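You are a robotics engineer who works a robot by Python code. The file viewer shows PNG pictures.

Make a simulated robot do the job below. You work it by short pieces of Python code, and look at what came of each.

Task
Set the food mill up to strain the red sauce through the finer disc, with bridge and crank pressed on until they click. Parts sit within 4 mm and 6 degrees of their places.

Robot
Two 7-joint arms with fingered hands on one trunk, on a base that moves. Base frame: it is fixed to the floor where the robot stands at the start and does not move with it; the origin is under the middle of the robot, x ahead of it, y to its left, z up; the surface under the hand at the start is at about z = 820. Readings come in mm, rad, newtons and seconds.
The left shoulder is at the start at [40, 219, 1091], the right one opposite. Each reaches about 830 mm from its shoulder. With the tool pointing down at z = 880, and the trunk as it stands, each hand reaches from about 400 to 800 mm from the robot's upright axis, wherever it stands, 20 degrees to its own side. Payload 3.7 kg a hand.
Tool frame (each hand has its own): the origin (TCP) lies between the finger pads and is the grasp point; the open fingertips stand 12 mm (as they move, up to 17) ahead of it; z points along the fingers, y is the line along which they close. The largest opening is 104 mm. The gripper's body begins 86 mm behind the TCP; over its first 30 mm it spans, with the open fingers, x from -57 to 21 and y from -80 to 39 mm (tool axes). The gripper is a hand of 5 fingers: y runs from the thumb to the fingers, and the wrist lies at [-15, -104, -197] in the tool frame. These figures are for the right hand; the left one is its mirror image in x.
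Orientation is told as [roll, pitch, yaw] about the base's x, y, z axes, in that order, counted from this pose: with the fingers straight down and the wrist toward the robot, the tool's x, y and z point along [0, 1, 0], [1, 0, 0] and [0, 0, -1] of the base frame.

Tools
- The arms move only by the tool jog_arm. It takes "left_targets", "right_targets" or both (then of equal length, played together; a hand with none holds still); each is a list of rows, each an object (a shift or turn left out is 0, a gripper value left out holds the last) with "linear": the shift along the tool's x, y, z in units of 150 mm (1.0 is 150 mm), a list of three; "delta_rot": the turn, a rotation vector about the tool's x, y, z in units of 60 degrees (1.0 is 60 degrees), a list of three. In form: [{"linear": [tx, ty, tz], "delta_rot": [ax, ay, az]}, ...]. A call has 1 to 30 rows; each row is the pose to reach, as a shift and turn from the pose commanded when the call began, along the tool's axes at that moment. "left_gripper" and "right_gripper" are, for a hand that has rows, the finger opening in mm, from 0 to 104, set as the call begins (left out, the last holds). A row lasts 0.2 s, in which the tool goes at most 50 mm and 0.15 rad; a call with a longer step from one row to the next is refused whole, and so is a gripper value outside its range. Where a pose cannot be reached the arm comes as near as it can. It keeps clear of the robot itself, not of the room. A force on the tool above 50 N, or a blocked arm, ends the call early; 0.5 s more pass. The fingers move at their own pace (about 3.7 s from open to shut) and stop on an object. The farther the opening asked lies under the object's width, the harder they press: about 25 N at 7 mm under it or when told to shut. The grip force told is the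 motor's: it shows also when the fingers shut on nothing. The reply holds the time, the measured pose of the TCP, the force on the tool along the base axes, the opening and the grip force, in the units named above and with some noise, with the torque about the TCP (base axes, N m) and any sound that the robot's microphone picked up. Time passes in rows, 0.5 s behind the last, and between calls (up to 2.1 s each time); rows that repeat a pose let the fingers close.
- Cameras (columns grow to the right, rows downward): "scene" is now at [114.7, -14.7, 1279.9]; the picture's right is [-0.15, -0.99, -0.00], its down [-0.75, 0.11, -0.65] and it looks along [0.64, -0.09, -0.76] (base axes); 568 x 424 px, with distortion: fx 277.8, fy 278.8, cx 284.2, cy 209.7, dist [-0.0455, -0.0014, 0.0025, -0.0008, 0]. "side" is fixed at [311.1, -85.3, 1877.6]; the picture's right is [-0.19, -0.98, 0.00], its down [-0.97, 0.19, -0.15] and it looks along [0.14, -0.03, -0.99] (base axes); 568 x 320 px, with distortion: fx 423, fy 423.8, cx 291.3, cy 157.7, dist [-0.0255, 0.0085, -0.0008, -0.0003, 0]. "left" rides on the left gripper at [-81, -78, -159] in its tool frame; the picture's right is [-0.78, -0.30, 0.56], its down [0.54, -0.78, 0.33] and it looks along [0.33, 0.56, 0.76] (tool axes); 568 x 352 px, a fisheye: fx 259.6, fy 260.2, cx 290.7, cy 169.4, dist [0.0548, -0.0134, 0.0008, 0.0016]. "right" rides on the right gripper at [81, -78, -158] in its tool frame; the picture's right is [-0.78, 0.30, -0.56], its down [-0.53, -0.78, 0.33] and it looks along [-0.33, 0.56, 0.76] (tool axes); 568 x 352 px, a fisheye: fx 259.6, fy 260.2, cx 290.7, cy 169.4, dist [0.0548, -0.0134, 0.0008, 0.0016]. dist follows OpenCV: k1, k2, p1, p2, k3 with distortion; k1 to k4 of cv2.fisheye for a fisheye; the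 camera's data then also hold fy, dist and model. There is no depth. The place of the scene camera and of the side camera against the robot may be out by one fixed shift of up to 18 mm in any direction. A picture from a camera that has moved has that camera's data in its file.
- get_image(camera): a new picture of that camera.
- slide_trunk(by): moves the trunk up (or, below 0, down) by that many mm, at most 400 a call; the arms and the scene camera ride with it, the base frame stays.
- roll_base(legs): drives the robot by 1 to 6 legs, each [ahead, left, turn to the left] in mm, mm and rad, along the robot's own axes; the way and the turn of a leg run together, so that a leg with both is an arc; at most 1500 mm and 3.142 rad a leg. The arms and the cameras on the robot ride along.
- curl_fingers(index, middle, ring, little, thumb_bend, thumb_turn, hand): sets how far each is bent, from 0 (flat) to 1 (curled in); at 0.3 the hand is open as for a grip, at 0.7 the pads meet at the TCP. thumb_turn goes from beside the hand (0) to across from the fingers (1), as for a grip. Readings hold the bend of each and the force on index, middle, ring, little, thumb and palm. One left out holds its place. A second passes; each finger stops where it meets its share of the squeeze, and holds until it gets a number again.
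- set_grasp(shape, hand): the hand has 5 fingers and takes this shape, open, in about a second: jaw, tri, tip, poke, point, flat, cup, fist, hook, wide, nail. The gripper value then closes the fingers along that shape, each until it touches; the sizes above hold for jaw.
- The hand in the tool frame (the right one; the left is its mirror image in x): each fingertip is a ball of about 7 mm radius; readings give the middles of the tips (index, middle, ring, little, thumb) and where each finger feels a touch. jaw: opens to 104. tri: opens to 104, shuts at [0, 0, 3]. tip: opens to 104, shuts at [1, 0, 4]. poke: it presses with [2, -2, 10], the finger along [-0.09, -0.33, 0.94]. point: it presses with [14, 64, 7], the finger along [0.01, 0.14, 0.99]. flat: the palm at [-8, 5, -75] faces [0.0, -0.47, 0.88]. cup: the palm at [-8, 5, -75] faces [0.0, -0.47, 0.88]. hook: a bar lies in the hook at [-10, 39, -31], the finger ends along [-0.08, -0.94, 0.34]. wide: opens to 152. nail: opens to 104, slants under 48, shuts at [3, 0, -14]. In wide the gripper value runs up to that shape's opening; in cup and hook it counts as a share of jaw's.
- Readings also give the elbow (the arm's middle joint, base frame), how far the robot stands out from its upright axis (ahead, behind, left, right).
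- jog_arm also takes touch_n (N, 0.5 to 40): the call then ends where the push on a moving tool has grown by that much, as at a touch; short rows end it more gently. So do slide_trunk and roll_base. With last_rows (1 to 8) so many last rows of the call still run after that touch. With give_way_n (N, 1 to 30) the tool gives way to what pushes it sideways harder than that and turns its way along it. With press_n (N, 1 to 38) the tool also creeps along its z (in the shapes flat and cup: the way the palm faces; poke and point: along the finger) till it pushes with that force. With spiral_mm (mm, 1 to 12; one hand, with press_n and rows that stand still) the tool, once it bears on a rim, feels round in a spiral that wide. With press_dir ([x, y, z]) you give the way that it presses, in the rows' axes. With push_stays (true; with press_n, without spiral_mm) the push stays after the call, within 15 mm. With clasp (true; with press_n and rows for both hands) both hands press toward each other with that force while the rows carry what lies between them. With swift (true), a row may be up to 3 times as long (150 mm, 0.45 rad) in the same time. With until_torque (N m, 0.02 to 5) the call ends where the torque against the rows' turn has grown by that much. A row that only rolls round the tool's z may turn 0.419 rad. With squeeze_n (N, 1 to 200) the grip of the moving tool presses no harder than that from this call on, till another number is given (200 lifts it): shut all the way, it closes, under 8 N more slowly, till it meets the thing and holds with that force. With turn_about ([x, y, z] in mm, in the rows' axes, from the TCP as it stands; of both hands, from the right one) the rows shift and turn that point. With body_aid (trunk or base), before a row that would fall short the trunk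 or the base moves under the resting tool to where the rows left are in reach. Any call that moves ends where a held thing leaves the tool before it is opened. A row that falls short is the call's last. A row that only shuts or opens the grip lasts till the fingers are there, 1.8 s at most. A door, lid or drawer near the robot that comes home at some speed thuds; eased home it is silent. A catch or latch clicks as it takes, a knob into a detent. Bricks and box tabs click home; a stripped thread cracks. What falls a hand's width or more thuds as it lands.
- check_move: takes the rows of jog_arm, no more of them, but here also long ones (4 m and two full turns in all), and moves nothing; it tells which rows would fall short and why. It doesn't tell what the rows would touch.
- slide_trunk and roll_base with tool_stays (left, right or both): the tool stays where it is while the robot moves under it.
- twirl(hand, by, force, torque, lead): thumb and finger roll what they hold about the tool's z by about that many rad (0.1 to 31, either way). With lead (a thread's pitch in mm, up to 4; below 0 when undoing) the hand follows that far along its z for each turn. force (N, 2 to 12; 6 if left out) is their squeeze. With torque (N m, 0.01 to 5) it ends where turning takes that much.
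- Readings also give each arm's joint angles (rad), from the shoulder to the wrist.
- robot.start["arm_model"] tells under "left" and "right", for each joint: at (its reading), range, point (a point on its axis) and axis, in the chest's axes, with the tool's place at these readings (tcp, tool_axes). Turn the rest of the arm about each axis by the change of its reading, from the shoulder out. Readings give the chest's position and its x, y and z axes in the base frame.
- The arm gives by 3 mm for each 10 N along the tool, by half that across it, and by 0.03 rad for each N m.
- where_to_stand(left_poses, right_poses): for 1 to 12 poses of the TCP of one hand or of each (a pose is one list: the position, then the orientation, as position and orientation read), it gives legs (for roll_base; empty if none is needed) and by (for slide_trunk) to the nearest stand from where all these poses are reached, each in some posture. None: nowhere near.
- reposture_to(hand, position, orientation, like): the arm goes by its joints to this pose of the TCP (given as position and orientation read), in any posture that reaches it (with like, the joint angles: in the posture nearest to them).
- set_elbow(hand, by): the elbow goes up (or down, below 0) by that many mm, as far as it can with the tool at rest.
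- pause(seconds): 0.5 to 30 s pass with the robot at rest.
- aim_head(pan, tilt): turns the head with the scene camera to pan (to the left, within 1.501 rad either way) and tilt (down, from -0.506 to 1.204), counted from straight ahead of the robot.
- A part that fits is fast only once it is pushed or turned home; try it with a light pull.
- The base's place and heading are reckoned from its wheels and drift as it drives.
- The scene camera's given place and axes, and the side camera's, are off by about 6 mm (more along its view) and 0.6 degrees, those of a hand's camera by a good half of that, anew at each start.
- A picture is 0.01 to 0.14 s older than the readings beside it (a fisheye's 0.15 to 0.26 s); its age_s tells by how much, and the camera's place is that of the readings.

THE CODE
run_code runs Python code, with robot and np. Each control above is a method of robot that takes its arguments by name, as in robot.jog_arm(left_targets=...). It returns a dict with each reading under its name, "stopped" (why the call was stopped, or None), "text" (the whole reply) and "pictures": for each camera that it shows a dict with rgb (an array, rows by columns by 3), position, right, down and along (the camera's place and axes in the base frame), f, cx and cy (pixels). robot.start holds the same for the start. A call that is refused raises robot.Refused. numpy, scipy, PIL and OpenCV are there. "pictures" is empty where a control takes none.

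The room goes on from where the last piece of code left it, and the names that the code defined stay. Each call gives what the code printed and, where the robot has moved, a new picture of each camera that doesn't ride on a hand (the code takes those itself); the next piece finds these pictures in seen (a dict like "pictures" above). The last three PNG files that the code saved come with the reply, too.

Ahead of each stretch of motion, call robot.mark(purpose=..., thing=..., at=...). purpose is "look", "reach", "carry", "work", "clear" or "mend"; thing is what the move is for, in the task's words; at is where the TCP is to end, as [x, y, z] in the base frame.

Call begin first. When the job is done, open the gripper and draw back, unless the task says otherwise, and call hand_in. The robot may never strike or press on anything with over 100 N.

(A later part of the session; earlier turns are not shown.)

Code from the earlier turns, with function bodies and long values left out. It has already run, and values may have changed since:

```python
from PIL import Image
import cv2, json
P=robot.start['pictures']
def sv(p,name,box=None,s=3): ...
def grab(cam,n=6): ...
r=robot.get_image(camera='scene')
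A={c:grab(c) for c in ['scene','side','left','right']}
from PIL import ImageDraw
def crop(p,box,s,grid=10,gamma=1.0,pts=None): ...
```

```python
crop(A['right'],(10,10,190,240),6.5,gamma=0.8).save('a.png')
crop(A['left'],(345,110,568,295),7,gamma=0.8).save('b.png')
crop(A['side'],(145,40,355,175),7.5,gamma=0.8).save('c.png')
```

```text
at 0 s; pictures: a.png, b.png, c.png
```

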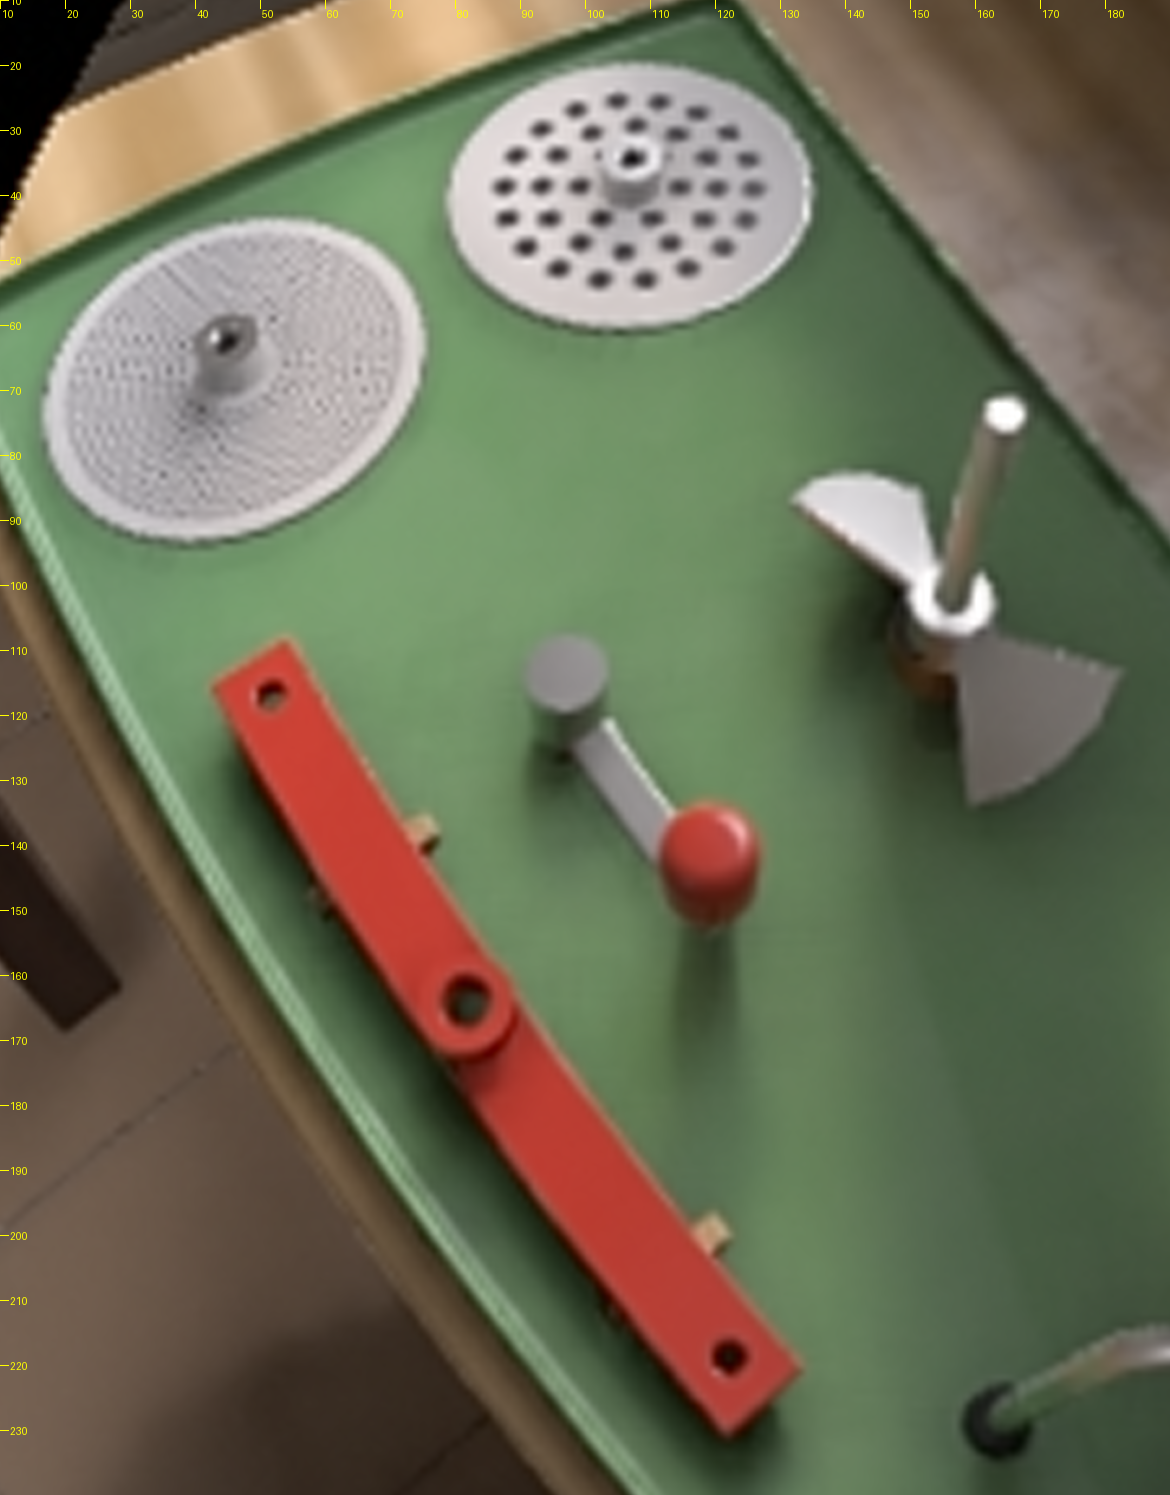

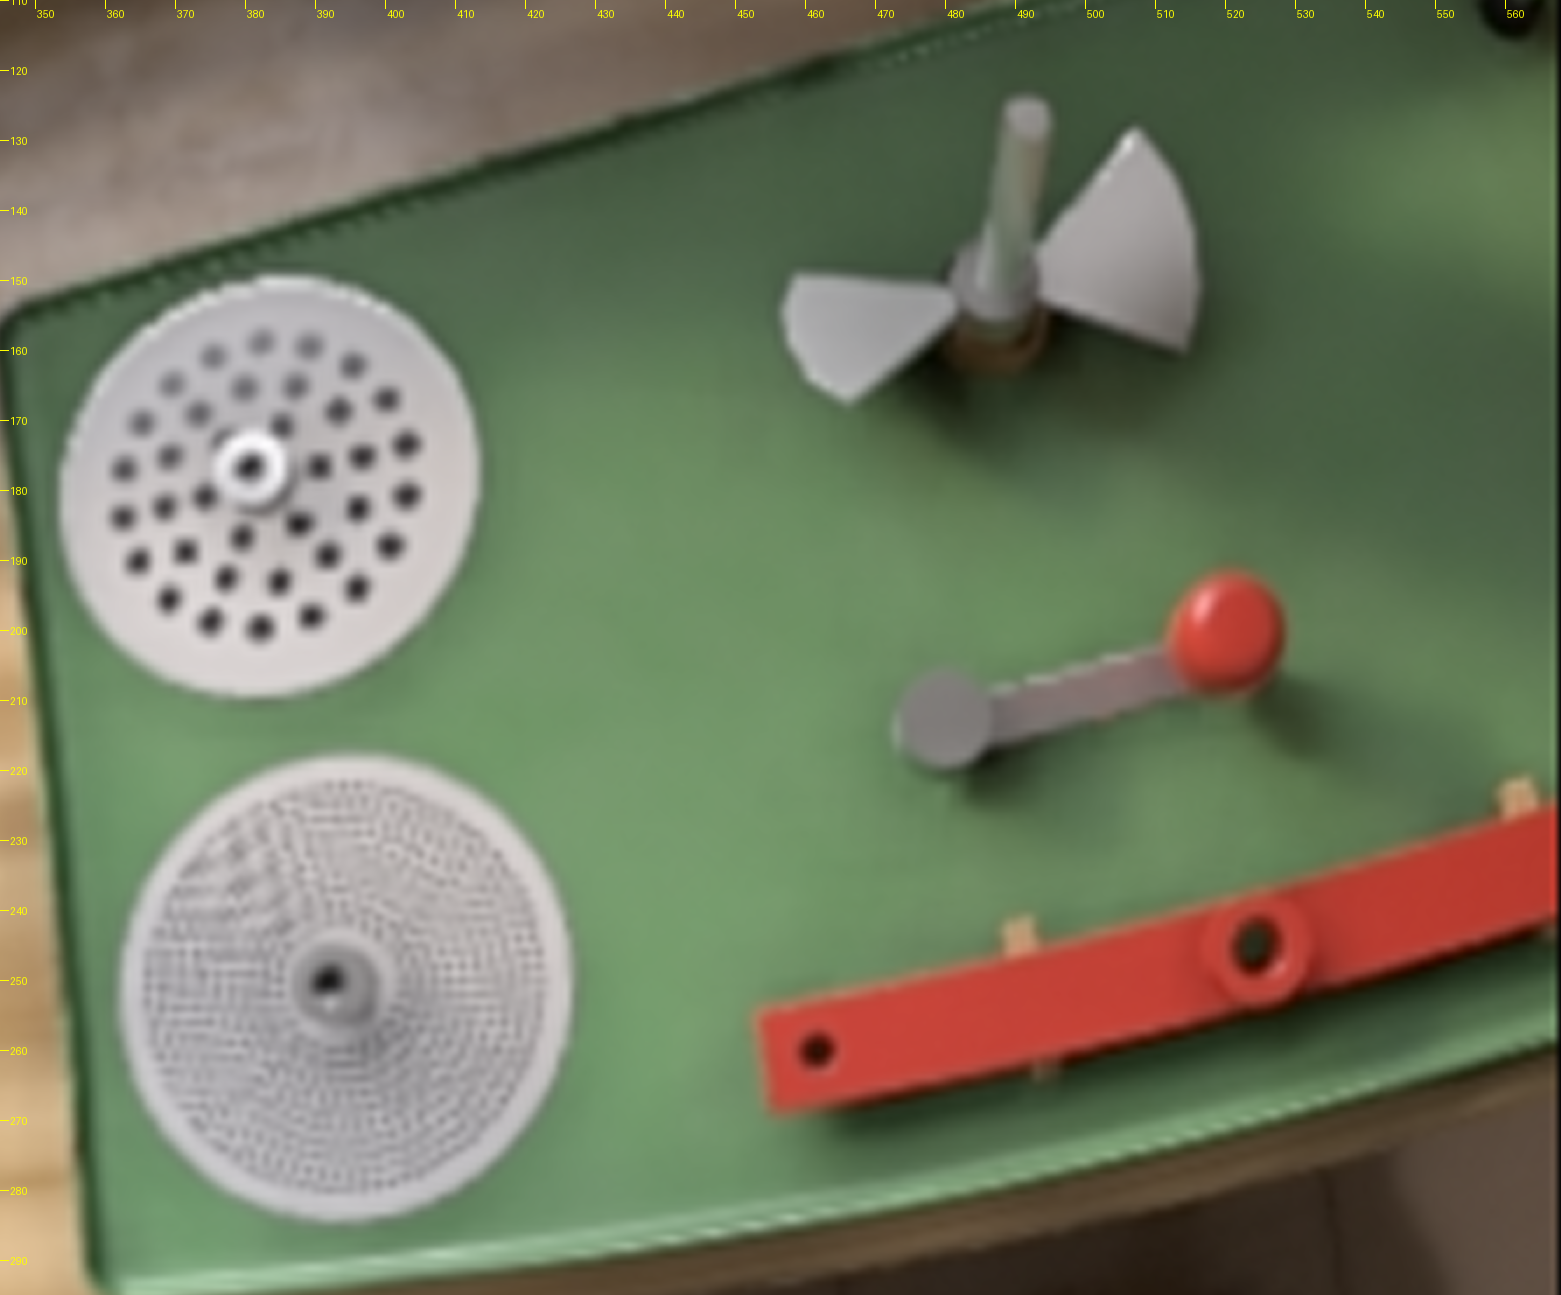

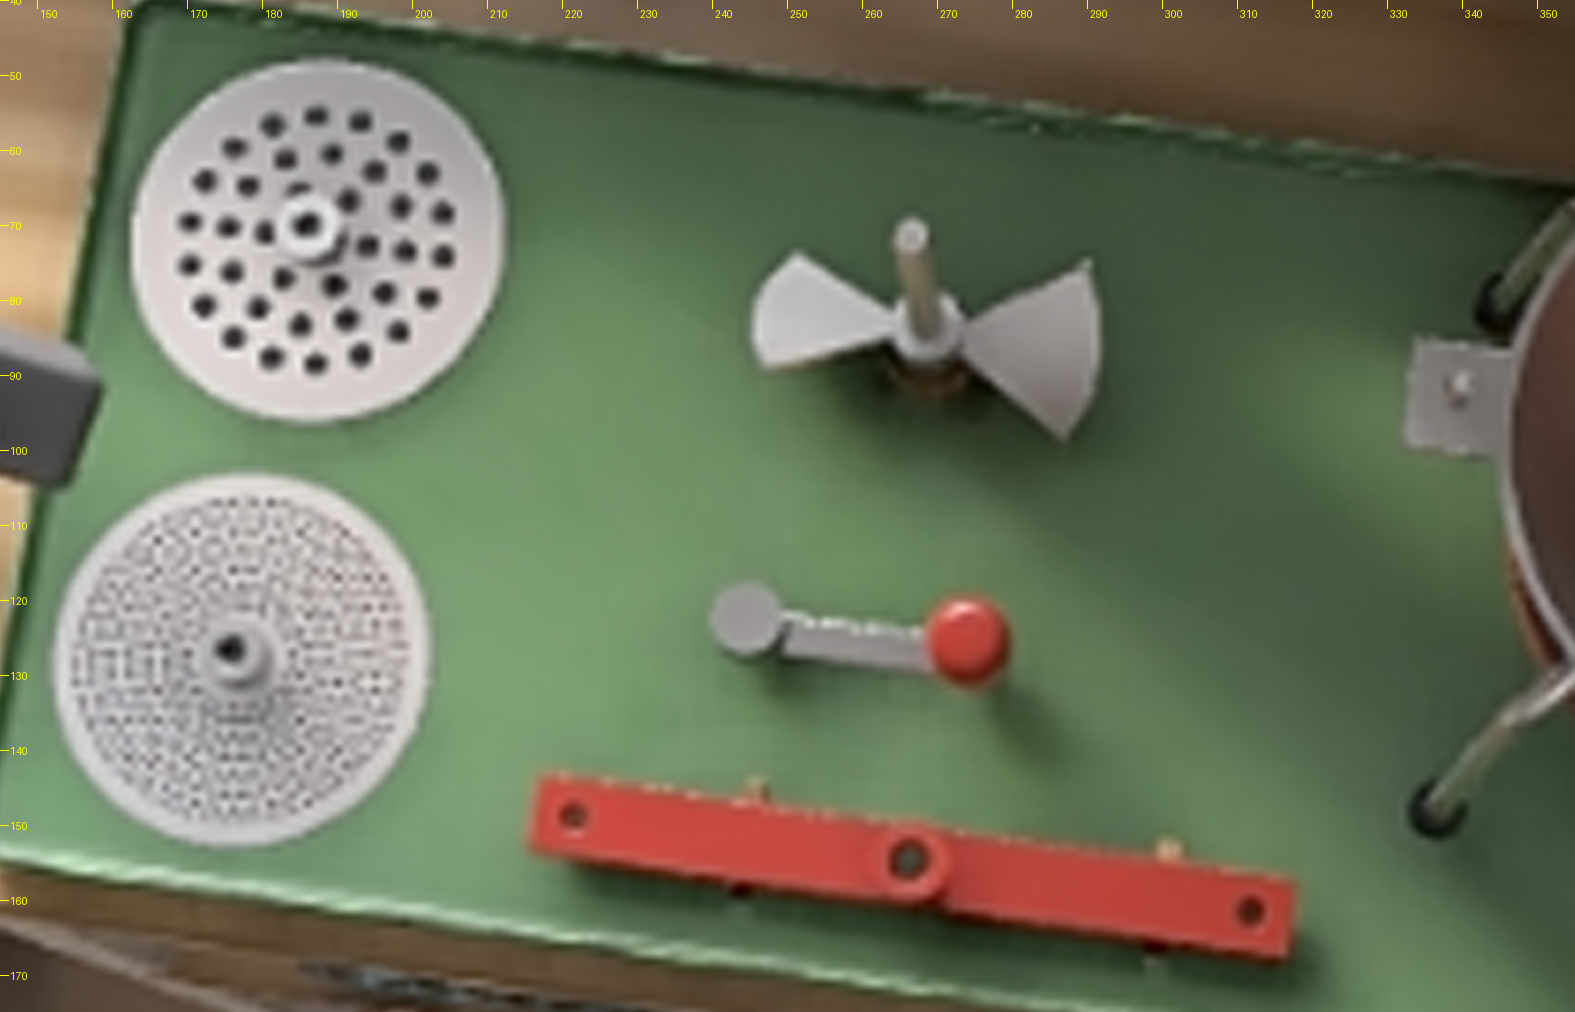

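```python
crop(A['scene'],(125,120,240,225),11,gamma=1.2).save('a.png')
crop(A['side'],(320,45,460,175),9,gamma=0.7).save('b.png')
crop(A['right'],(10,35,85,100),16,gamma=1).save('c.png')
```

```text
at 0 s; pictures: a.png, b.png, c.png
```

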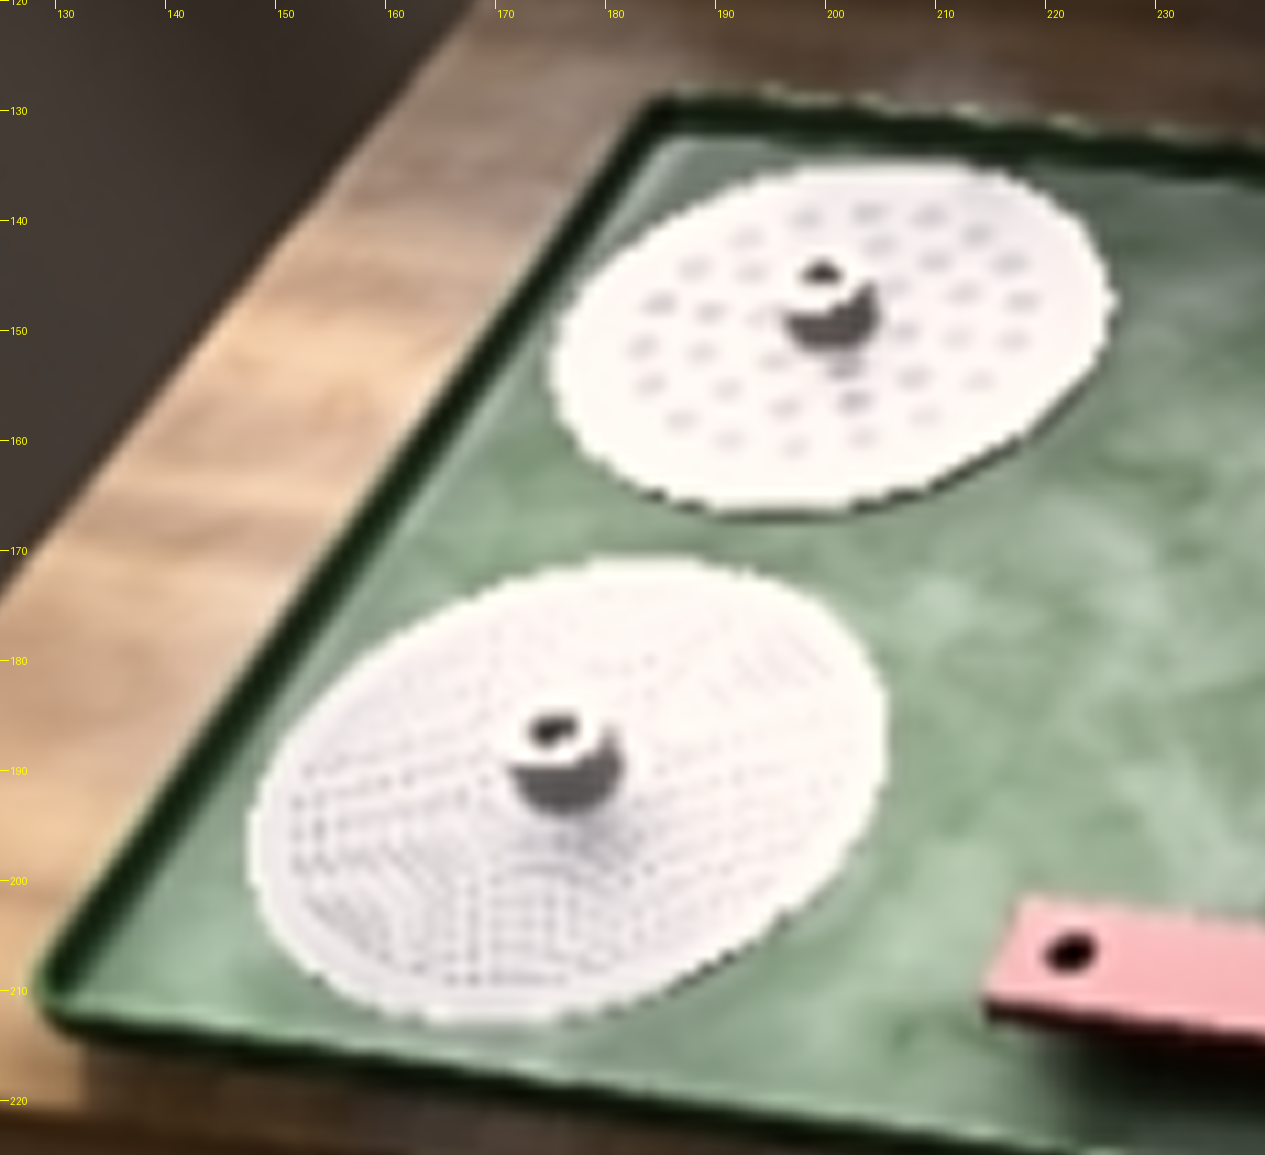

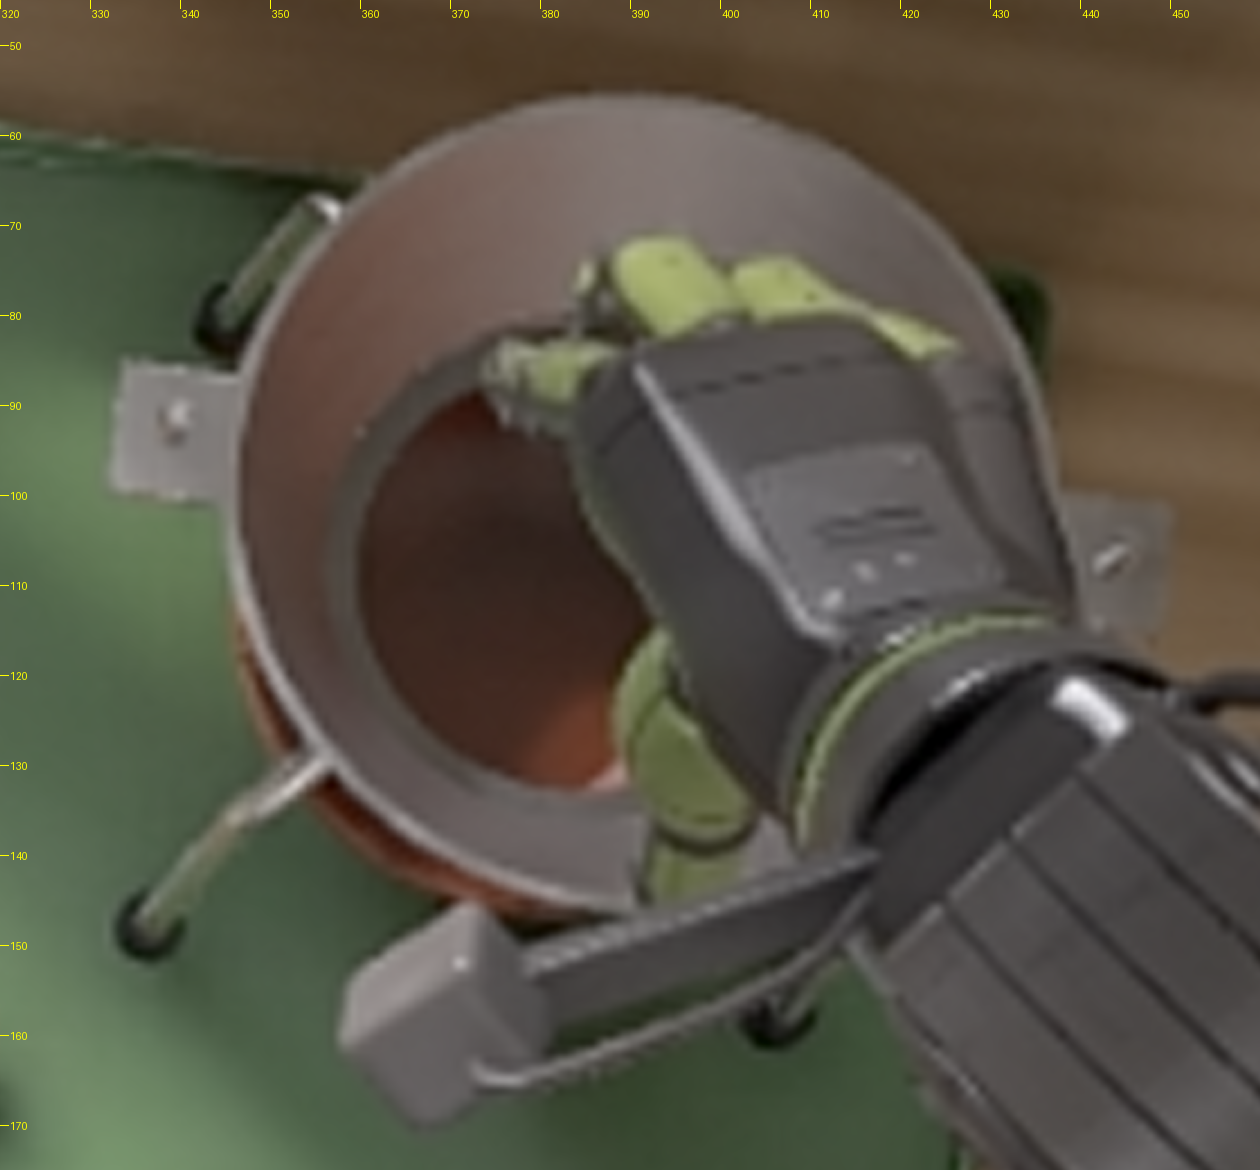

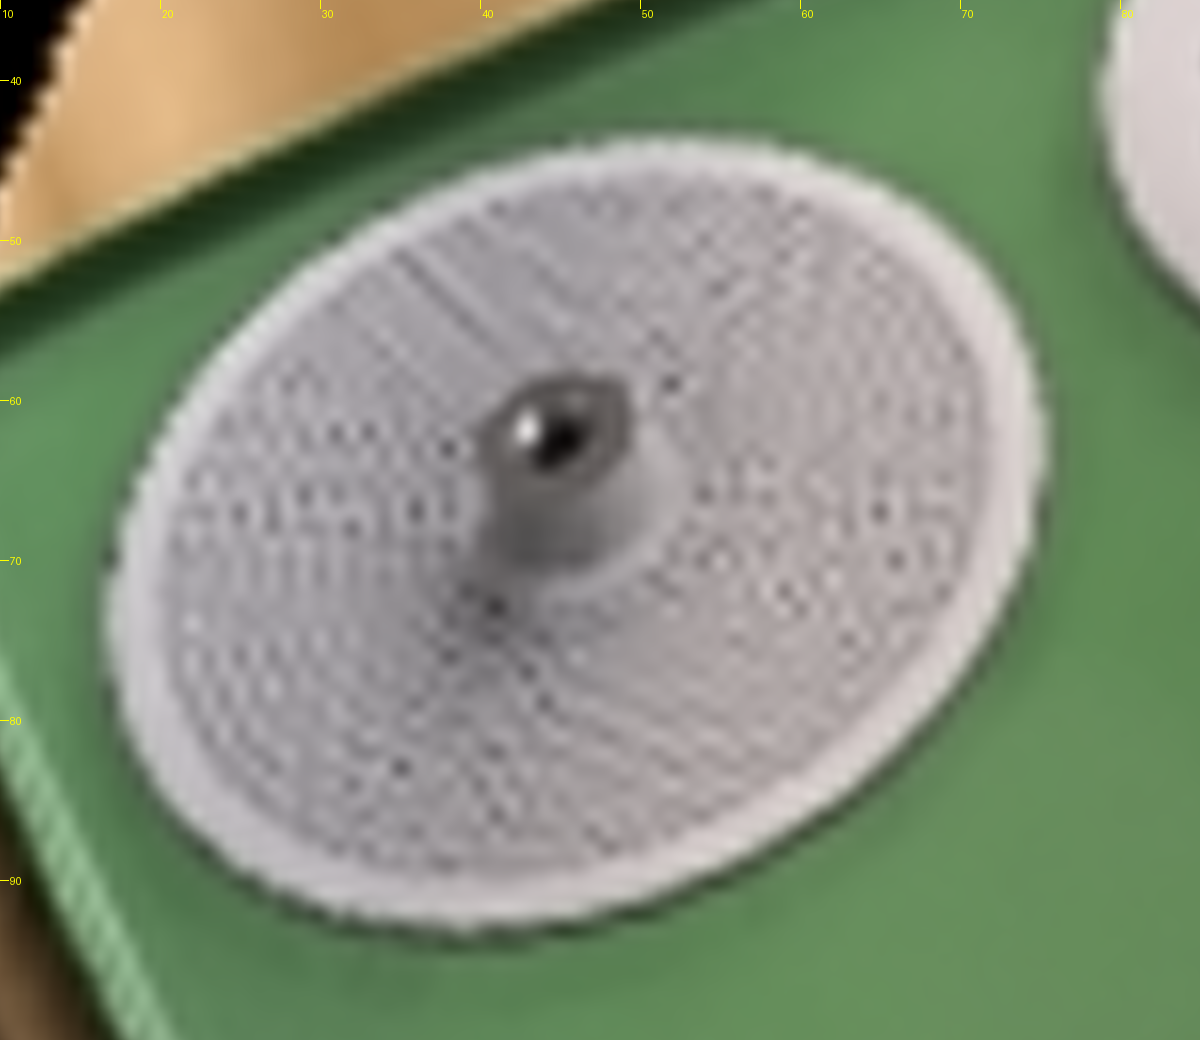

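```python
from scipy.optimize import least_squares
from scipy.spatial.transform import Rotation as Rot
def camR(p):
    R=np.array([p['right'],p['down'],p['along']],float)
    U,_,Vt=np.linalg.svd(R); return U@Vt
def proj(p,X,corr=None):
    X=np.atleast_2d(np.array(X,float)); R=camR(p); C=np.array(p['position'],float)
    Y=(X-C)@R.T
    if corr is not None:
        Y=Rot.from_rotvec(corr[3:6]).apply(Y-corr[:3])
    x=Y[:,0]/Y[:,2]; y=Y[:,1]/Y[:,2]; d=p['dist']
    if p['model']=='fisheye':
        r=np.hypot(Y[:,0],Y[:,1]); th=np.arctan2(r,Y[:,2]); td=th*(1+d[0]*th**2+d[1]*th**4+d[2]*th**6+d[3]*th**8)
        xd=Y[:,0]/np.maximum(r,1e-9)*td; yd=Y[:,1]/np.maximum(r,1e-9)*td
    else:
        r2=x*x+y*y; k=1+d[0]*r2+d[1]*r2**2+d[4]*r2**3
        xd=x*k+2*d[2]*x*y+d[3]*(r2+2*x*x); yd=y*k+d[2]*(r2+2*y*y)+2*d[3]*x*y
    return np.c_[p['f']*xd+p['cx'],p['fy']*yd+p['cy']]
def ray(p,uv,corr=None):
    K=np.array([[p['f'],0,p['cx']],[0,p['fy'],p['cy']],[0,0,1.]]); uv=np.array(uv,float).reshape(-1,1,2)
    if p['model']=='fisheye': n=cv2.fisheye.undistortPoints(uv,K,np.array(p['dist'],float))
    else: n=cv2.undistortPoints(uv,K,np.array(p['dist'],float))
    d=np.c_[n.reshape(-1,2),np.ones(len(n))]; R=camR(p); C=np.array(p['position'],float)
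    if corr is not None:
        d=Rot.from_rotvec(corr[3:6]).inv().apply(d); C=C+corr[:3]@R
    d=d@R; return C,d/np.linalg.norm(d,axis=1)[:,None]
def onz(p,uv,z,corr=None):
    C,d=ray(p,uv,corr); return C+d*((z-C[2])/d[:,2])[:,None]
obs=[]
def add(p,cam,x0,y0,s,D):
    for k,(a,b) in D.items(): obs.append((p,cam,k,np.array([x0+a/s,y0+b/s])))
add(A['scene'],'scene',205,110,10,dict(shaft=(758,98),chub=(478,724),bL=(174,966),bR=(1269,1113),bC=(707,1013),bfl=(128,913),bnl=(95,1010),bfr=(1343,1078),bnr=(1333,1177),phub=(762,418),Rf=(985,352),Rn=(955,590)))
add(A['scene'],'scene',125,120,11,dict(fine=(553,730),coarse=(821,271)))
add(A['scene'],'scene',345,85,9,dict(pLt=(193,200),pLb=(181,266),pRt=(1349,330),pRb=(1318,385),efl=(110,222),enl=(106,310),fnl=(137,1140),fnr=(918,1243),ffl=(136,655)))
add(A['right'],'right',10,35,16,dict(fine=(555,435)))
add(A['right'],'right',10,10,6.5,dict(coarse=(632,158),shaft=(1005,413),chub=(567,672),bL=(271,694),bR=(730,1357),bC=(466,999),bfl=(288,636),bnl=(211,686),bfr=(802,1367),bnr=(727,1439),phub=(952,600),Rf=(1123,671),Rn=(970,805),Ln=(791,498)))
add(A['right'],'right',150,125,7,dict(efl=(508,84),enl=(388,171),pLb=(495,180),fnl=(94,727),fnr=(582,1215)))
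add(A['left'],'left',345,110,7,dict(fine=(330,984),coarse=(250,467),shaft=(1027,117),chub=(945,718),bL=(817,1050),bC=(1257,944),bfl=(755,1012),bnl=(772,1114),phub=(995,280),Rf=(1135,127),Rn=(1187,352),Lf=(795,272),Ln=(849,404)))
add(A['side'],'side',145,40,7.5,dict(fine=(231,650),coarse=(307,224),shaft=(911,235),chub=(746,618),bL=(573,816),bC=(909,859),bR=(1250,911),bfl=(538,772),bnl=(529,850),bfr=(1298,881),bnr=(1290,960),phub=(927,325),Rf=(1089,260),Rn=(1064,440),Lf=(798,253),Ln=(765,368)))
add(A['side'],'side',320,45,9,dict(efl=(122,360),enl=(110,490),pLt=(178,410),pLb=(172,430),pRt=(1120,552),pRb=(1100,568),fnl=(149,930),fnr=(777,1015),ffl=(226,320)))
cams=['scene','side','left','right']
def BA(obs,extra=None,verbose=True):
    names=sorted({o[2] for o in obs})
    X0=[]
    for n in names:
        Aa=np.zeros((3,3));b=np.zeros(3)
        for p,c,k,uv in obs:
            if k==n:
                C,d=ray(p,uv); M=np.eye(3)-np.outer(d[0],d[0]); Aa+=M;b+=M@C
        X0.append(np.linalg.lstsq(Aa,b,rcond=None)[0])
    sig={'scene':[9,9,11,.008,.008,.008],'side':[9,9,11,.008,.008,.008],'left':[2,2,3,.005,.005,.005],'right':[2,2,3,.005,.005,.005]}
    def unpack(x): return {c:x[6*i:6*i+6] for i,c in enumerate(cams)},{n:x[24+3*i:27+3*i] for i,n in enumerate(names)}
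    def f(x):
        co,X=unpack(x); r=[]
        for p,c,k,uv in obs: r+=list((proj(p,X[k],co[c])[0]-uv)/0.35)
        for c in cams: r+=list(co[c]/sig[c])
        if extra: r+=list(extra(co,X))
        return np.array(r)
    s=least_squares(f,np.r_[np.zeros(24),np.ravel(X0)],x_scale='jac',loss='soft_l1',f_scale=2)
    co,X=unpack(s.x)
    if verbose:
        for c in cams: print(c,co[c][:3].round(1),np.degrees(co[c][3:]).round(2))
        for n in names: print(n,X[n].round(1),[ (c,round(float(np.linalg.norm(proj(p,X[k],co[c])[0]-uv)),1)) for p,c,k,uv in obs if k==n])
    return co,X
np.set_printoptions(suppress=True,linewidth=160)
co,X=BA(obs)
```

```text
scene [ 6.6 -1.3  1. ] [ 0.46  0.3  -0.37]
side [-0.6  4.6 -1.6] [ 0.42 -0.    0.39]
left [ 0.5 -0.5  4. ] [-0.06  0.04  0.14]
right [ 0.1  0.  -4.3] [-0.1  -0.15 -0.16]
Lf [682.4 -51.8 837.8] [('left', 0.1), ('side', 0.2)]
Ln [634.3 -35.  867.6] [('right', 0.2), ('left', 0.1), ('side', 0.2)]
Rf [ 651.1 -145.9  865.2] [('scene', 0.2), ('right', 0.3), ('left', 0.1), ('side', 0.6)]
Rn [ 601.3 -129.2  835.2] [('scene', 0.2), ('right', 0.2), ('left', 0.1), ('side', 0.1)]
bC [467.5 -52.8 851.9] [('scene', 0.3), ('right', 0.2), ('left', 0.1), ('side', 0.1)]
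bL [503.6  53.8 844. ] [('scene', 0.1), ('right', 0.1), ('left', 0.0), ('side', 0.2)]
bR [ 430.6 -159.8  845.1] [('scene', 0.1), ('right', 0.1), ('side', 0.2)]
bfl [519.8  63.  843.8] [('scene', 0.1), ('right', 0.1), ('left', 0.1), ('side', 0.2)]
bfr [ 437.9 -176.9  843.8] [('scene', 0.2), ('right', 0.1), ('side', 0.0)]
bnl [495.1  70.5 843. ] [('scene', 0.3), ('right', 0.1), ('left', 0.1), ('side', 0.0)]
bnr [ 412.8 -169.   845.4] [('scene', 0.6), ('right', 0.4), ('side', 0.1)]
chub [557.2 -14.3 850.8] [('scene', 0.1), ('right', 0.2), ('left', 0.1), ('side', 0.2)]
coarse [720.  109.9 846.6] [('scene', 0.2), ('right', 0.2), ('left', 0.1), ('side', 0.1)]
efl [ 565.9 -226.2 1001.6] [('scene', 0.2), ('right', 0.2), ('side', 0.2)]
enl [ 536.1 -216.  1000.3] [('scene', 0.4), ('right', 0.2), ('side', 0.6)]
ffl [ 621.5 -284.8  832.7] [('scene', 0.0), ('side', 0.0)]
fine [579.5 157.4 844.7] [('scene', 0.1), ('right', 0.1), ('left', 0.0), ('side', 0.1)]
fnl [ 453.1 -227.7  835.2] [('scene', 0.0), ('right', 0.0), ('side', 0.0)]
fnr [ 397.3 -393.8  834.8] [('scene', 0.1), ('right', 0.2), ('side', 0.2)]
pLb [ 545.9 -233.9 1002.8] [('scene', 0.1), ('right', 0.1), ('side', 0.1)]
pLt [ 546.7 -233.8 1017.1] [('scene', 0.0), ('side', 0.0)]
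pRb [ 471.7 -442.9 1005.9] [('scene', 0.2), ('side', 0.2)]
pRt [ 472.5 -443.4 1017.7] [('scene', 0.1), ('side', 0.1)]
phub [642.1 -90.  858.3] [('scene', 0.3), ('right', 0.2), ('left', 0.2), ('side', 0.2)]
shaft [642.3 -90.2 945.7] [('scene', 0.1), ('right', 0.0), ('left', 0.1), ('side', 0.1)]
at 0 s; pictures: none, as the robot has not moved
```

```python
R0=np.array([[0,1,0],[1,0,0],[0,0,-1.]]).T
def Rof(o): return Rot.from_euler('xyz',o).as_matrix()@R0
def oof(R): return Rot.from_matrix(R@R0.T).as_euler('xyz')
S=robot.start
def tips(S,h): return np.array(S[h+'_position'])+np.array(S[h+'_fingertips'])@Rof(S[h+'_orientation']).T
def circ(c,r,n=72):
    t=np.linspace(0,2*np.pi,n,endpoint=False); return np.array(c)+np.c_[r*np.cos(t),r*np.sin(t),0*t]
def sph(p,c,r,n=24):
    d=np.array(c)-p['position']; d/=np.linalg.norm(d); a=np.cross(d,[0.3,0.5,1]);a/=np.linalg.norm(a);b=np.cross(d,a)
    t=np.linspace(0,2*np.pi,n,endpoint=False); return np.array(c)+r*(np.outer(np.cos(t),a)+np.outer(np.sin(t),b))
def hcat(ims):
    W=sum(i.width for i in ims);H=max(i.height for i in ims);o=Image.new('RGB',(W,H));x=0
    for i in ims:o.paste(i,(x,0));x+=i.width
    return o
T=np.r_[tips(S,'left'),tips(S,'right')]
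pp=lambda c: proj(A[c],np.vstack([sph(A[c],t,7) for t in T]),co[c])
hcat([crop(A['scene'],(65,0,135,40),8,gamma=.6,pts=pp('scene')),crop(A['scene'],(410,10,510,100),8,gamma=.6,pts=pp('scene'))]).save('a.png')
hcat([crop(A['left'],(205,125,345,320),5,gamma=.6,pts=pp('left')),crop(A['right'],(235,125,365,320),5,gamma=.6,pts=pp('right'))]).save('b.png')
# rough rim / ledge from picked points
def px(x0,y0,s,L): return np.array(L)/s+[x0,y0]
rim={'scene':px(345,85,9,[(245,260),(300,165),(450,92),(650,84),(900,140),(1100,238),(1225,360),(1272,470),(1200,590),(1000,645),(800,636),(550,570),(350,450)]),
'right':px(150,125,7,[(780,148),(650,174),(950,190),(440,350),(385,520),(383,690),(430,860),(540,1030),(660,1112),(1190,400),(1245,540)]),
'side':px(320,45,9,[(630,93),(450,133),(300,265),(226,540),(290,730),(440,860),(600,910),(850,160),(1000,320),(1058,470)])}
hole={'scene':px(345,85,9,[(460,483),(560,471),(680,490),(780,540),(850,610)]),
'right':px(150,125,7,[(680,453),(560,493),(495,600),(484,700),(520,830),(620,920),(730,943),(840,900),(905,800),(915,680),(870,560),(780,477)]),
'side':px(320,45,9,[(470,395),(400,450),(358,570),(385,690),(470,770),(580,792)])}
ledge={'scene':px(345,85,9,[(410,432),(550,405),(700,422),(820,478),(900,540),(945,610)]),
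'right':px(150,125,7,[(700,402),(560,445),(470,580),(453,700),(490,830),(600,945),(740,984),(900,925),(975,800),(988,690),(940,550),(830,440)]),
'side':px(320,45,9,[(480,345),(380,420),(326,570),(355,700),(460,790),(580,815)])}
fineE={'scene':px(125,120,11,[(248,850),(290,720),(430,605),(650,555),(830,610),(888,730),(830,880),(680,985),(480,1024),(320,980)]),
'right':px(10,35,16,[(103,630),(170,410),(350,225),(680,136),(930,210),(1045,440),(960,690),(750,855),(480,928),(220,850)]),
'left':px(345,110,7,[(120,990),(185,825),(355,752),(510,820),(573,985),(505,1150),(340,1222),(185,1155)]),
'side':px(145,40,7.5,[(53,660),(110,525),(250,472),(378,528),(430,660),(372,793),(235,846),(105,790)])}
def fitc(D,x0,co,Ps=A):
    def f(x):
        r=[]
        for c,uv in D.items():
            q=proj(Ps[c],circ(x[:3],x[3],1440),co[c]); r+=[np.min(np.linalg.norm(q-u,axis=1)) for u in uv]
        return r
    def g(x):
        return np.concatenate([np.linalg.norm(onz(Ps[c],uv,x[2],co[c])[:,:2]-x[:2],axis=1)-x[3] for c,uv in D.items()])
    s=least_squares(g,x0); return s.x.round(1),np.std(s.fun).round(2)
print('rim',fitc(rim,[509,-338,1000,95],co));print('hole',fitc(hole,[509,-338,930,55],co));print('ledge',fitc(ledge,[509,-338,940,65],co));print('disc',fitc(fineE,[580,157,825,62],co))
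```

```text
rim (array([ 509.4, -339.9, 1002. ,   99.6]), np.float64(1.08))
hole (array([ 508.1, -338.7,  929.4,   55.2]), np.float64(0.7))
ledge (array([ 507.8, -339.4,  941.5,   65.1]), np.float64(0.91))
disc (array([580. , 157.5, 831.3,  64.6]), np.float64(1.08))
at 0 s; pictures: a.png, b.png
```

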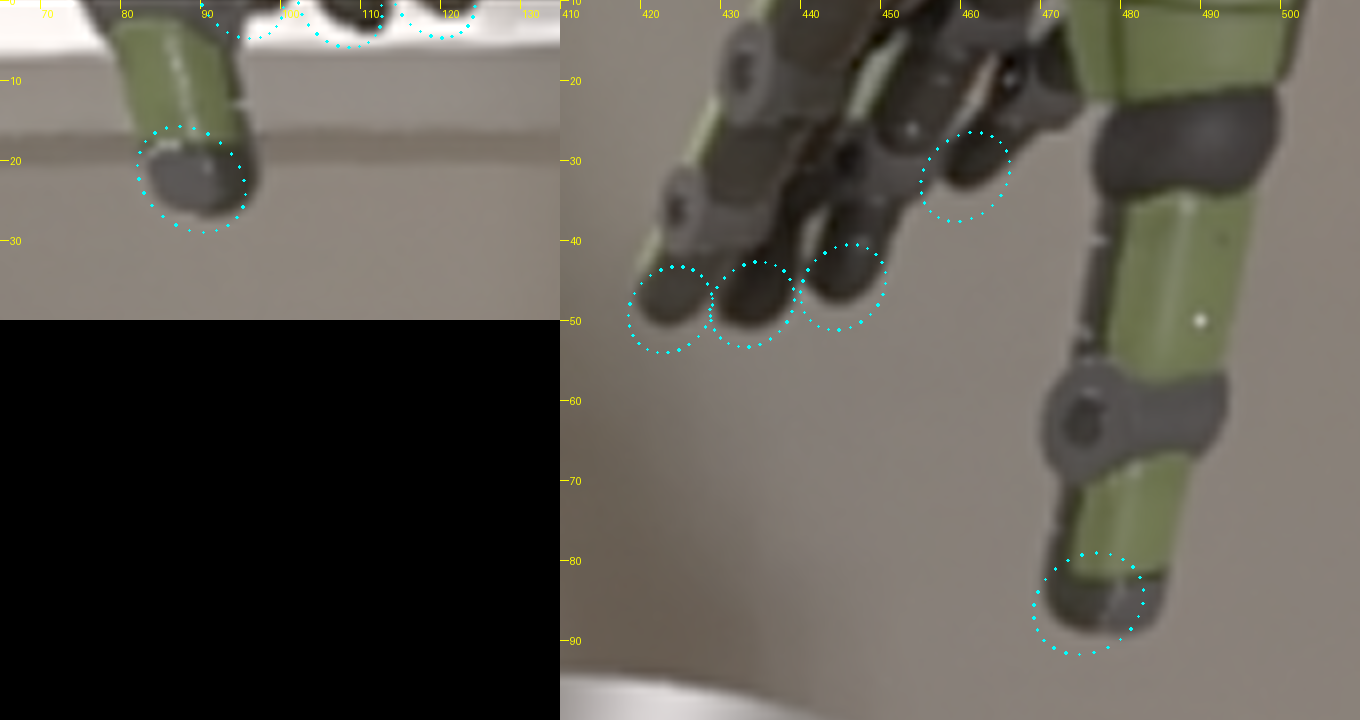

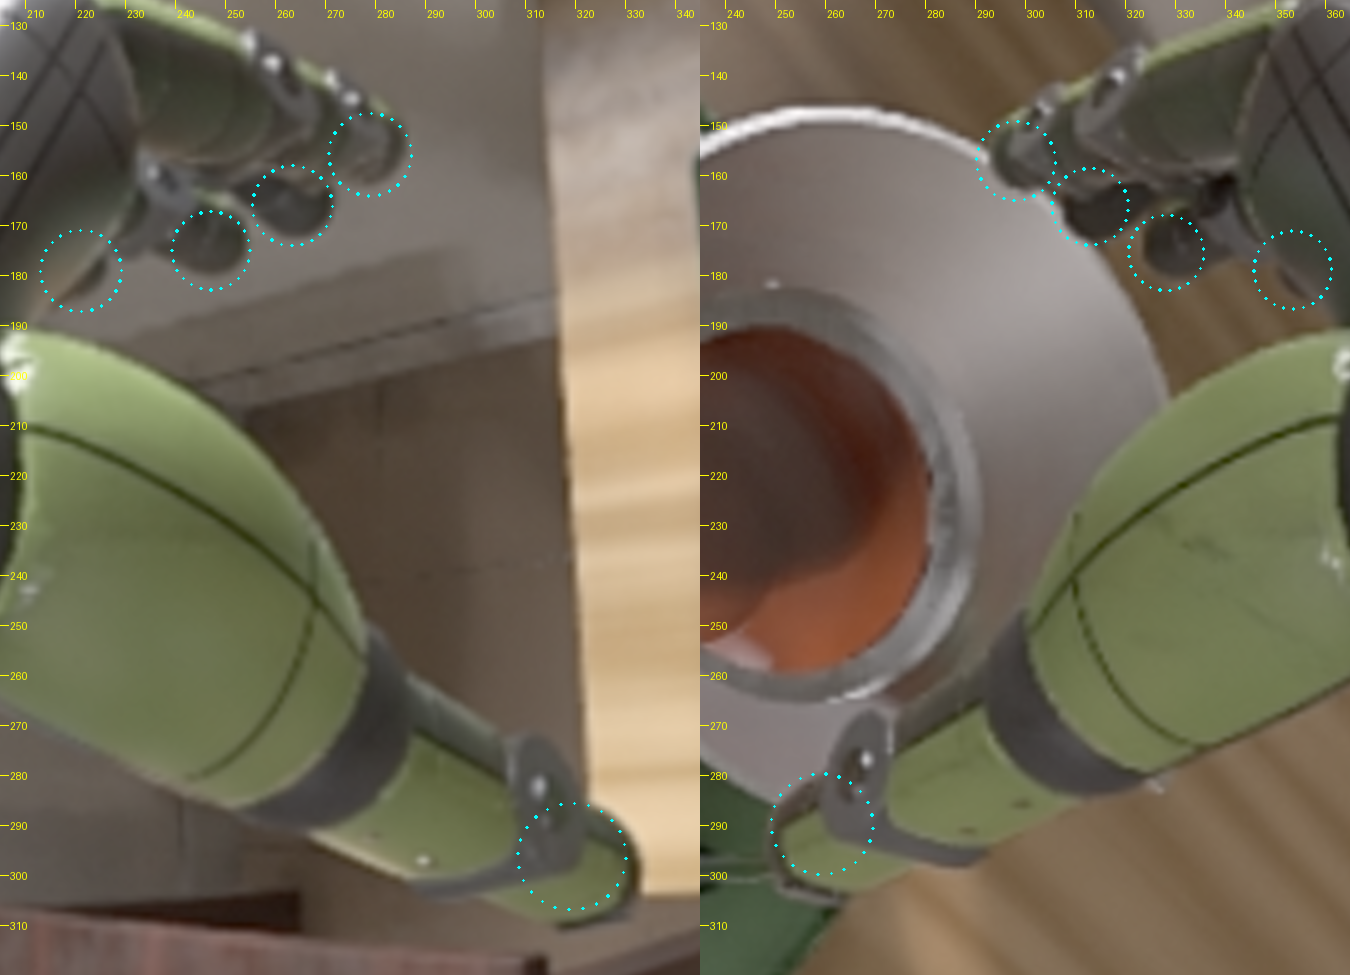

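```python
from scipy.ndimage import map_coordinates, gaussian_filter1d
def edges(p,X3,corr,w=2.0,minc=6,closed=True):
    q=proj(p,X3,corr); t=np.roll(q,-1,0)-np.roll(q,1,0) if closed else np.gradient(q,axis=0)
    n=np.c_[t[:,1],-t[:,0]]; n/=np.linalg.norm(n,axis=1)[:,None]
    s=np.arange(-w-1,w+1.01,0.1); out=[];idx=[]
    im=np.asarray(p['rgb']).astype(float)
    for i in range(len(q)):
        L=q[i]+np.outer(s,n[i])
        if L.min()<1 or L[:,0].max()>im.shape[1]-2 or L[:,1].max()>im.shape[0]-2: continue
        v=np.stack([map_coordinates(im[...,k],[L[:,1],L[:,0]],order=1) for k in range(3)],1)
        g=np.linalg.norm(gaussian_filter1d(v,5,axis=0,order=1),axis=1)*10
        g2=g[10:-10]; j=np.argmax(g2)
        if 0<j<len(g2)-1 and g2[j]>minc: out.append(L[j+10]); idx.append(i)
    return np.array(out).reshape(-1,2),np.array(idx)
def cres(p,c,r,uv,corr):
    Q=onz(p,uv,c[2],corr); d=Q[:,:2]-c[:2]; L=np.linalg.norm(d,axis=1); u=d/L[:,None]
    a=np.c_[c[:2]+u*r,np.full(len(u),c[2])]; b=a+np.c_[-u[:,1],u[:,0],0*L]*0.1
    qa=proj(p,a,corr);t=proj(p,b,corr)-qa;t/=np.linalg.norm(t,axis=1)[:,None]
    e=uv-qa; return e[:,0]*t[:,1]-e[:,1]*t[:,0]
def fitc2(views,x0,w=2,minc=8,it=2,fix={}):
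    x=np.array(x0,float)
    for _ in range(it):
        E=[edges(p,circ(x[:3],x[3],120),cr,w,minc)[0] for p,cr in views]
        def f(x): return np.r_[np.concatenate([cres(p,x[:3],x[3],e,cr) for (p,cr),e in zip(views,E) if len(e)]),[(x[k]-v)*30 for k,v in fix.items()]]
        s=least_squares(f,x,loss='cauchy',f_scale=0.3); x=s.x
    return x,np.median(abs(s.fun)),E
V4=[(A[c],co[c]) for c in cams]; V3=[(A[c],co[c]) for c in ['scene','side','right']]
for n,v,x0 in [('fine',V4,[580,157.5,830,64.6]),('coarse',V4,[720,110,830,64.6]),('rim',V3,[509,-339,1002,99.6]),('hole',V3,[508,-338.7,929.4,55.2]),('ledge',V3,[508,-339,941,65])]:
    x,e,E=fitc2(v,x0,w=1.5); print(n,x.round(1),e.round(2),[len(k) for k in E])
print(onz(A['left'],px(345,110,7,[(213,467),(288,467),(250,429),(250,506)]),846,co['left']).round(1))
print(onz(A['left'],px(345,110,7,[(897,720),(993,716),(945,667),(943,770)]),851,co['left']).round(1))
print(onz(A['left'],px(345,110,7,[(1004,117),(1051,117)]),945,co['left']).round(1))
for nm,ps in dict(disc=[[580,157,840,0,0,0.5],[580,157,900,0,0,0.5]],mill=[[508,-339,950,0,0,-0.33],[508,-339,1130,0,0,-0.33]],pad=[[642,-90,935,0,0,0]],br=[[467,-53,843,0,0,-0.33]],cr=[[557,-14,843,0,0,0]]).items():
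    print(nm,robot.where_to_stand(right_poses=ps)['text'])
```

```text
fine [580.1 157.7 831.   63.7] 0.11 [120, 120, 120, 120]
coarse [720.8 110.1 831.7  64.7] 0.19 [120, 120, 120, 120]
rim [ 509.7 -340.  1002.3   99.7] 0.19 [97, 89, 74]
hole [ 509.4 -340.4  927.2   55.6] 0.2 [70, 79, 116]
ledge [ 510.3 -341.1  937.3   66.3] 0.23 [83, 60, 85]
[[726.7 119.4 846. ]
 [714.  100.5 846. ]
 [730.6 104.4 846. ]
 [710.  115.6 846. ]]
[[563.2  -3.6 851. ]
 [550.8 -24.9 851. ]
 [567.8 -21.1 851. ]
 [546.4  -7.  851. ]]
[[645.8 -86.4 945. ]
 [639.4 -95.1 945. ]]
disc legs: [[75.0, 75.0, 0.0]]
by: 0.0
mill legs: []
by: 0.0
pad legs: [[75.0, 0.0, 0.0]]
by: 0.0
br legs: []
by: 0.0
cr legs: []
by: 0.0
at 0 s; pictures: scene, side
```

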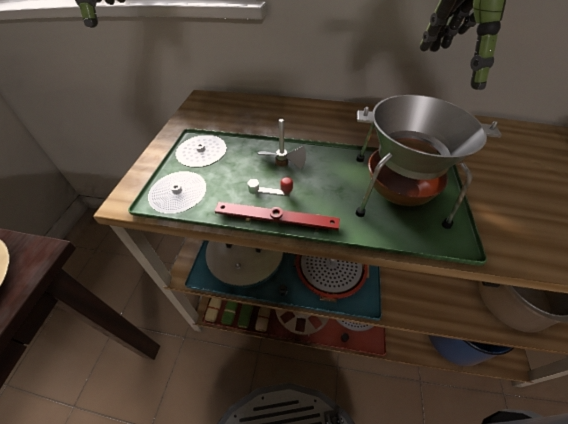

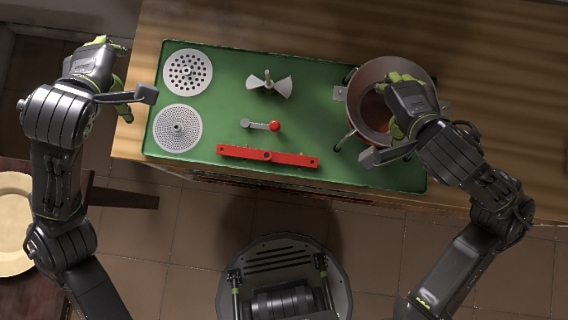

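```python
from scipy.spatial.transform import Slerp
cmd={h:[np.array(S[h+'_position'],float),Rof(S[h+'_orientation'])] for h in('left','right')}
def row(h,p,R):
    p0,Rc=cmd[h]
    return dict(linear=(Rc.T@(np.array(p,float)-p0)/150).tolist(),delta_rot=(Rot.from_matrix(Rc.T@R).as_rotvec()/(np.pi/3)).tolist())
def chk(h,ps):
    rows=[row(h,p[:3],Rof(p[3:])) for p in ps]
    return robot.check_move(**{h+'_targets':rows})['text']
for y in (0.3,0.6,0.8):
    print('R disc',y,chk('right',[[520,0,1000,0,0,y],[580,157,900,0,0,y],[580,157,842,0,0,y]]))
for y in (-0.3,0,0.3):
    print('R pad',y,chk('right',[[642,-90,1050,0,0,y],[642,-90,935,0,0,y]]))
for y in (-0.6,-0.9):
    print('L mill',y,chk('left',[[580,157,842,0,0,-0.2],[560,0,1050,0,0,-0.5],[509,-340,1050,0,0,y],[509,-340,945,0,0,y]]))
```

```text
R disc 0.3 every row is in reach
right fingertips at the last pose, as now bent (base frame): [[633.0, 181.0, 841.0], [638.0, 165.0, 840.0], [644.0, 149.0, 844.0], [646.0, 134.0, 863.0], [523.0, 141.0, 842.0]]
R disc 0.6 every row is in reach
right fingertips at the last pose, as now bent (base frame): [[623.0, 196.0, 841.0], [634.0, 182.0, 840.0], [643.0, 168.0, 844.0], [650.0, 155.0, 863.0], [530.0, 125.0, 842.0]]
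R disc 0.8 every row is in reach
right fingertips at the last pose, as now bent (base frame): [[615.0, 204.0, 841.0], [628.0, 193.0, 840.0], [640.0, 181.0, 844.0], [649.0, 169.0, 863.0], [538.0, 116.0, 842.0]]
R pad -0.3 every row is in reach
right fingertips at the last pose, as now bent (base frame): [[698.0, -100.0, 934.0], [694.0, -117.0, 933.0], [689.0, -133.0, 937.0], [683.0, -147.0, 956.0], [584.0, -71.0, 935.0]]
R pad 0 every row is in reach
right fingertips at the last pose, as now bent (base frame): [[699.0, -83.0, 934.0], [700.0, -100.0, 933.0], [700.0, -117.0, 937.0], [698.0, -132.0, 956.0], [582.0, -89.0, 935.0]]
R pad 0.3 every row is in reach
right fingertips at the last pose, as now bent (base frame): [[694.0, -66.0, 934.0], [700.0, -82.0, 933.0], [705.0, -98.0, 937.0], [708.0, -113.0, 956.0], [584.0, -106.0, 935.0]]
L mill -0.6 left hand would fall short: row 3, 4 (row 3: joint 2 at its end (1 is at the shoulder); short by 94.0 mm and 0.035 rad; no clear posture reaches the last pose from here; it does with the base 0.0 mm ahead and -100.0 to the left; it does with the tool turned by [-0.506, -0.105, 0.0] rad about the base axes; with body_aid the robot looks for a place from which the rows are in reach)
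left fingertips at the last pose, as now bent (base frame): [[552.0, -377.0, 943.0], [563.0, -364.0, 942.0], [573.0, -350.0, 946.0], [579.0, -336.0, 965.0], [459.0, -306.0, 944.0]]
L mill -0.9 left hand would fall short: row 3, 4 (row 3: joint 2 at its end (1 is at the shoulder); short by 86.0 mm and 0.087 rad; no clear posture reaches the last pose from here; it does with the base 0.0 mm ahead and -100.0 to the left; it does with the tool turned by [-0.419, -0.332, 0.0] rad about the base axes; with body_aid the robot looks for a place from which the rows are in reach)
left fingertips at the last pose, as now bent (base frame): [[539.0, -389.0, 943.0], [553.0, -379.0, 942.0], [567.0, -369.0, 946.0], [577.0, -357.0, 965.0], [471.0, -293.0, 944.0]]
at 0 s; pictures: scene, side
```

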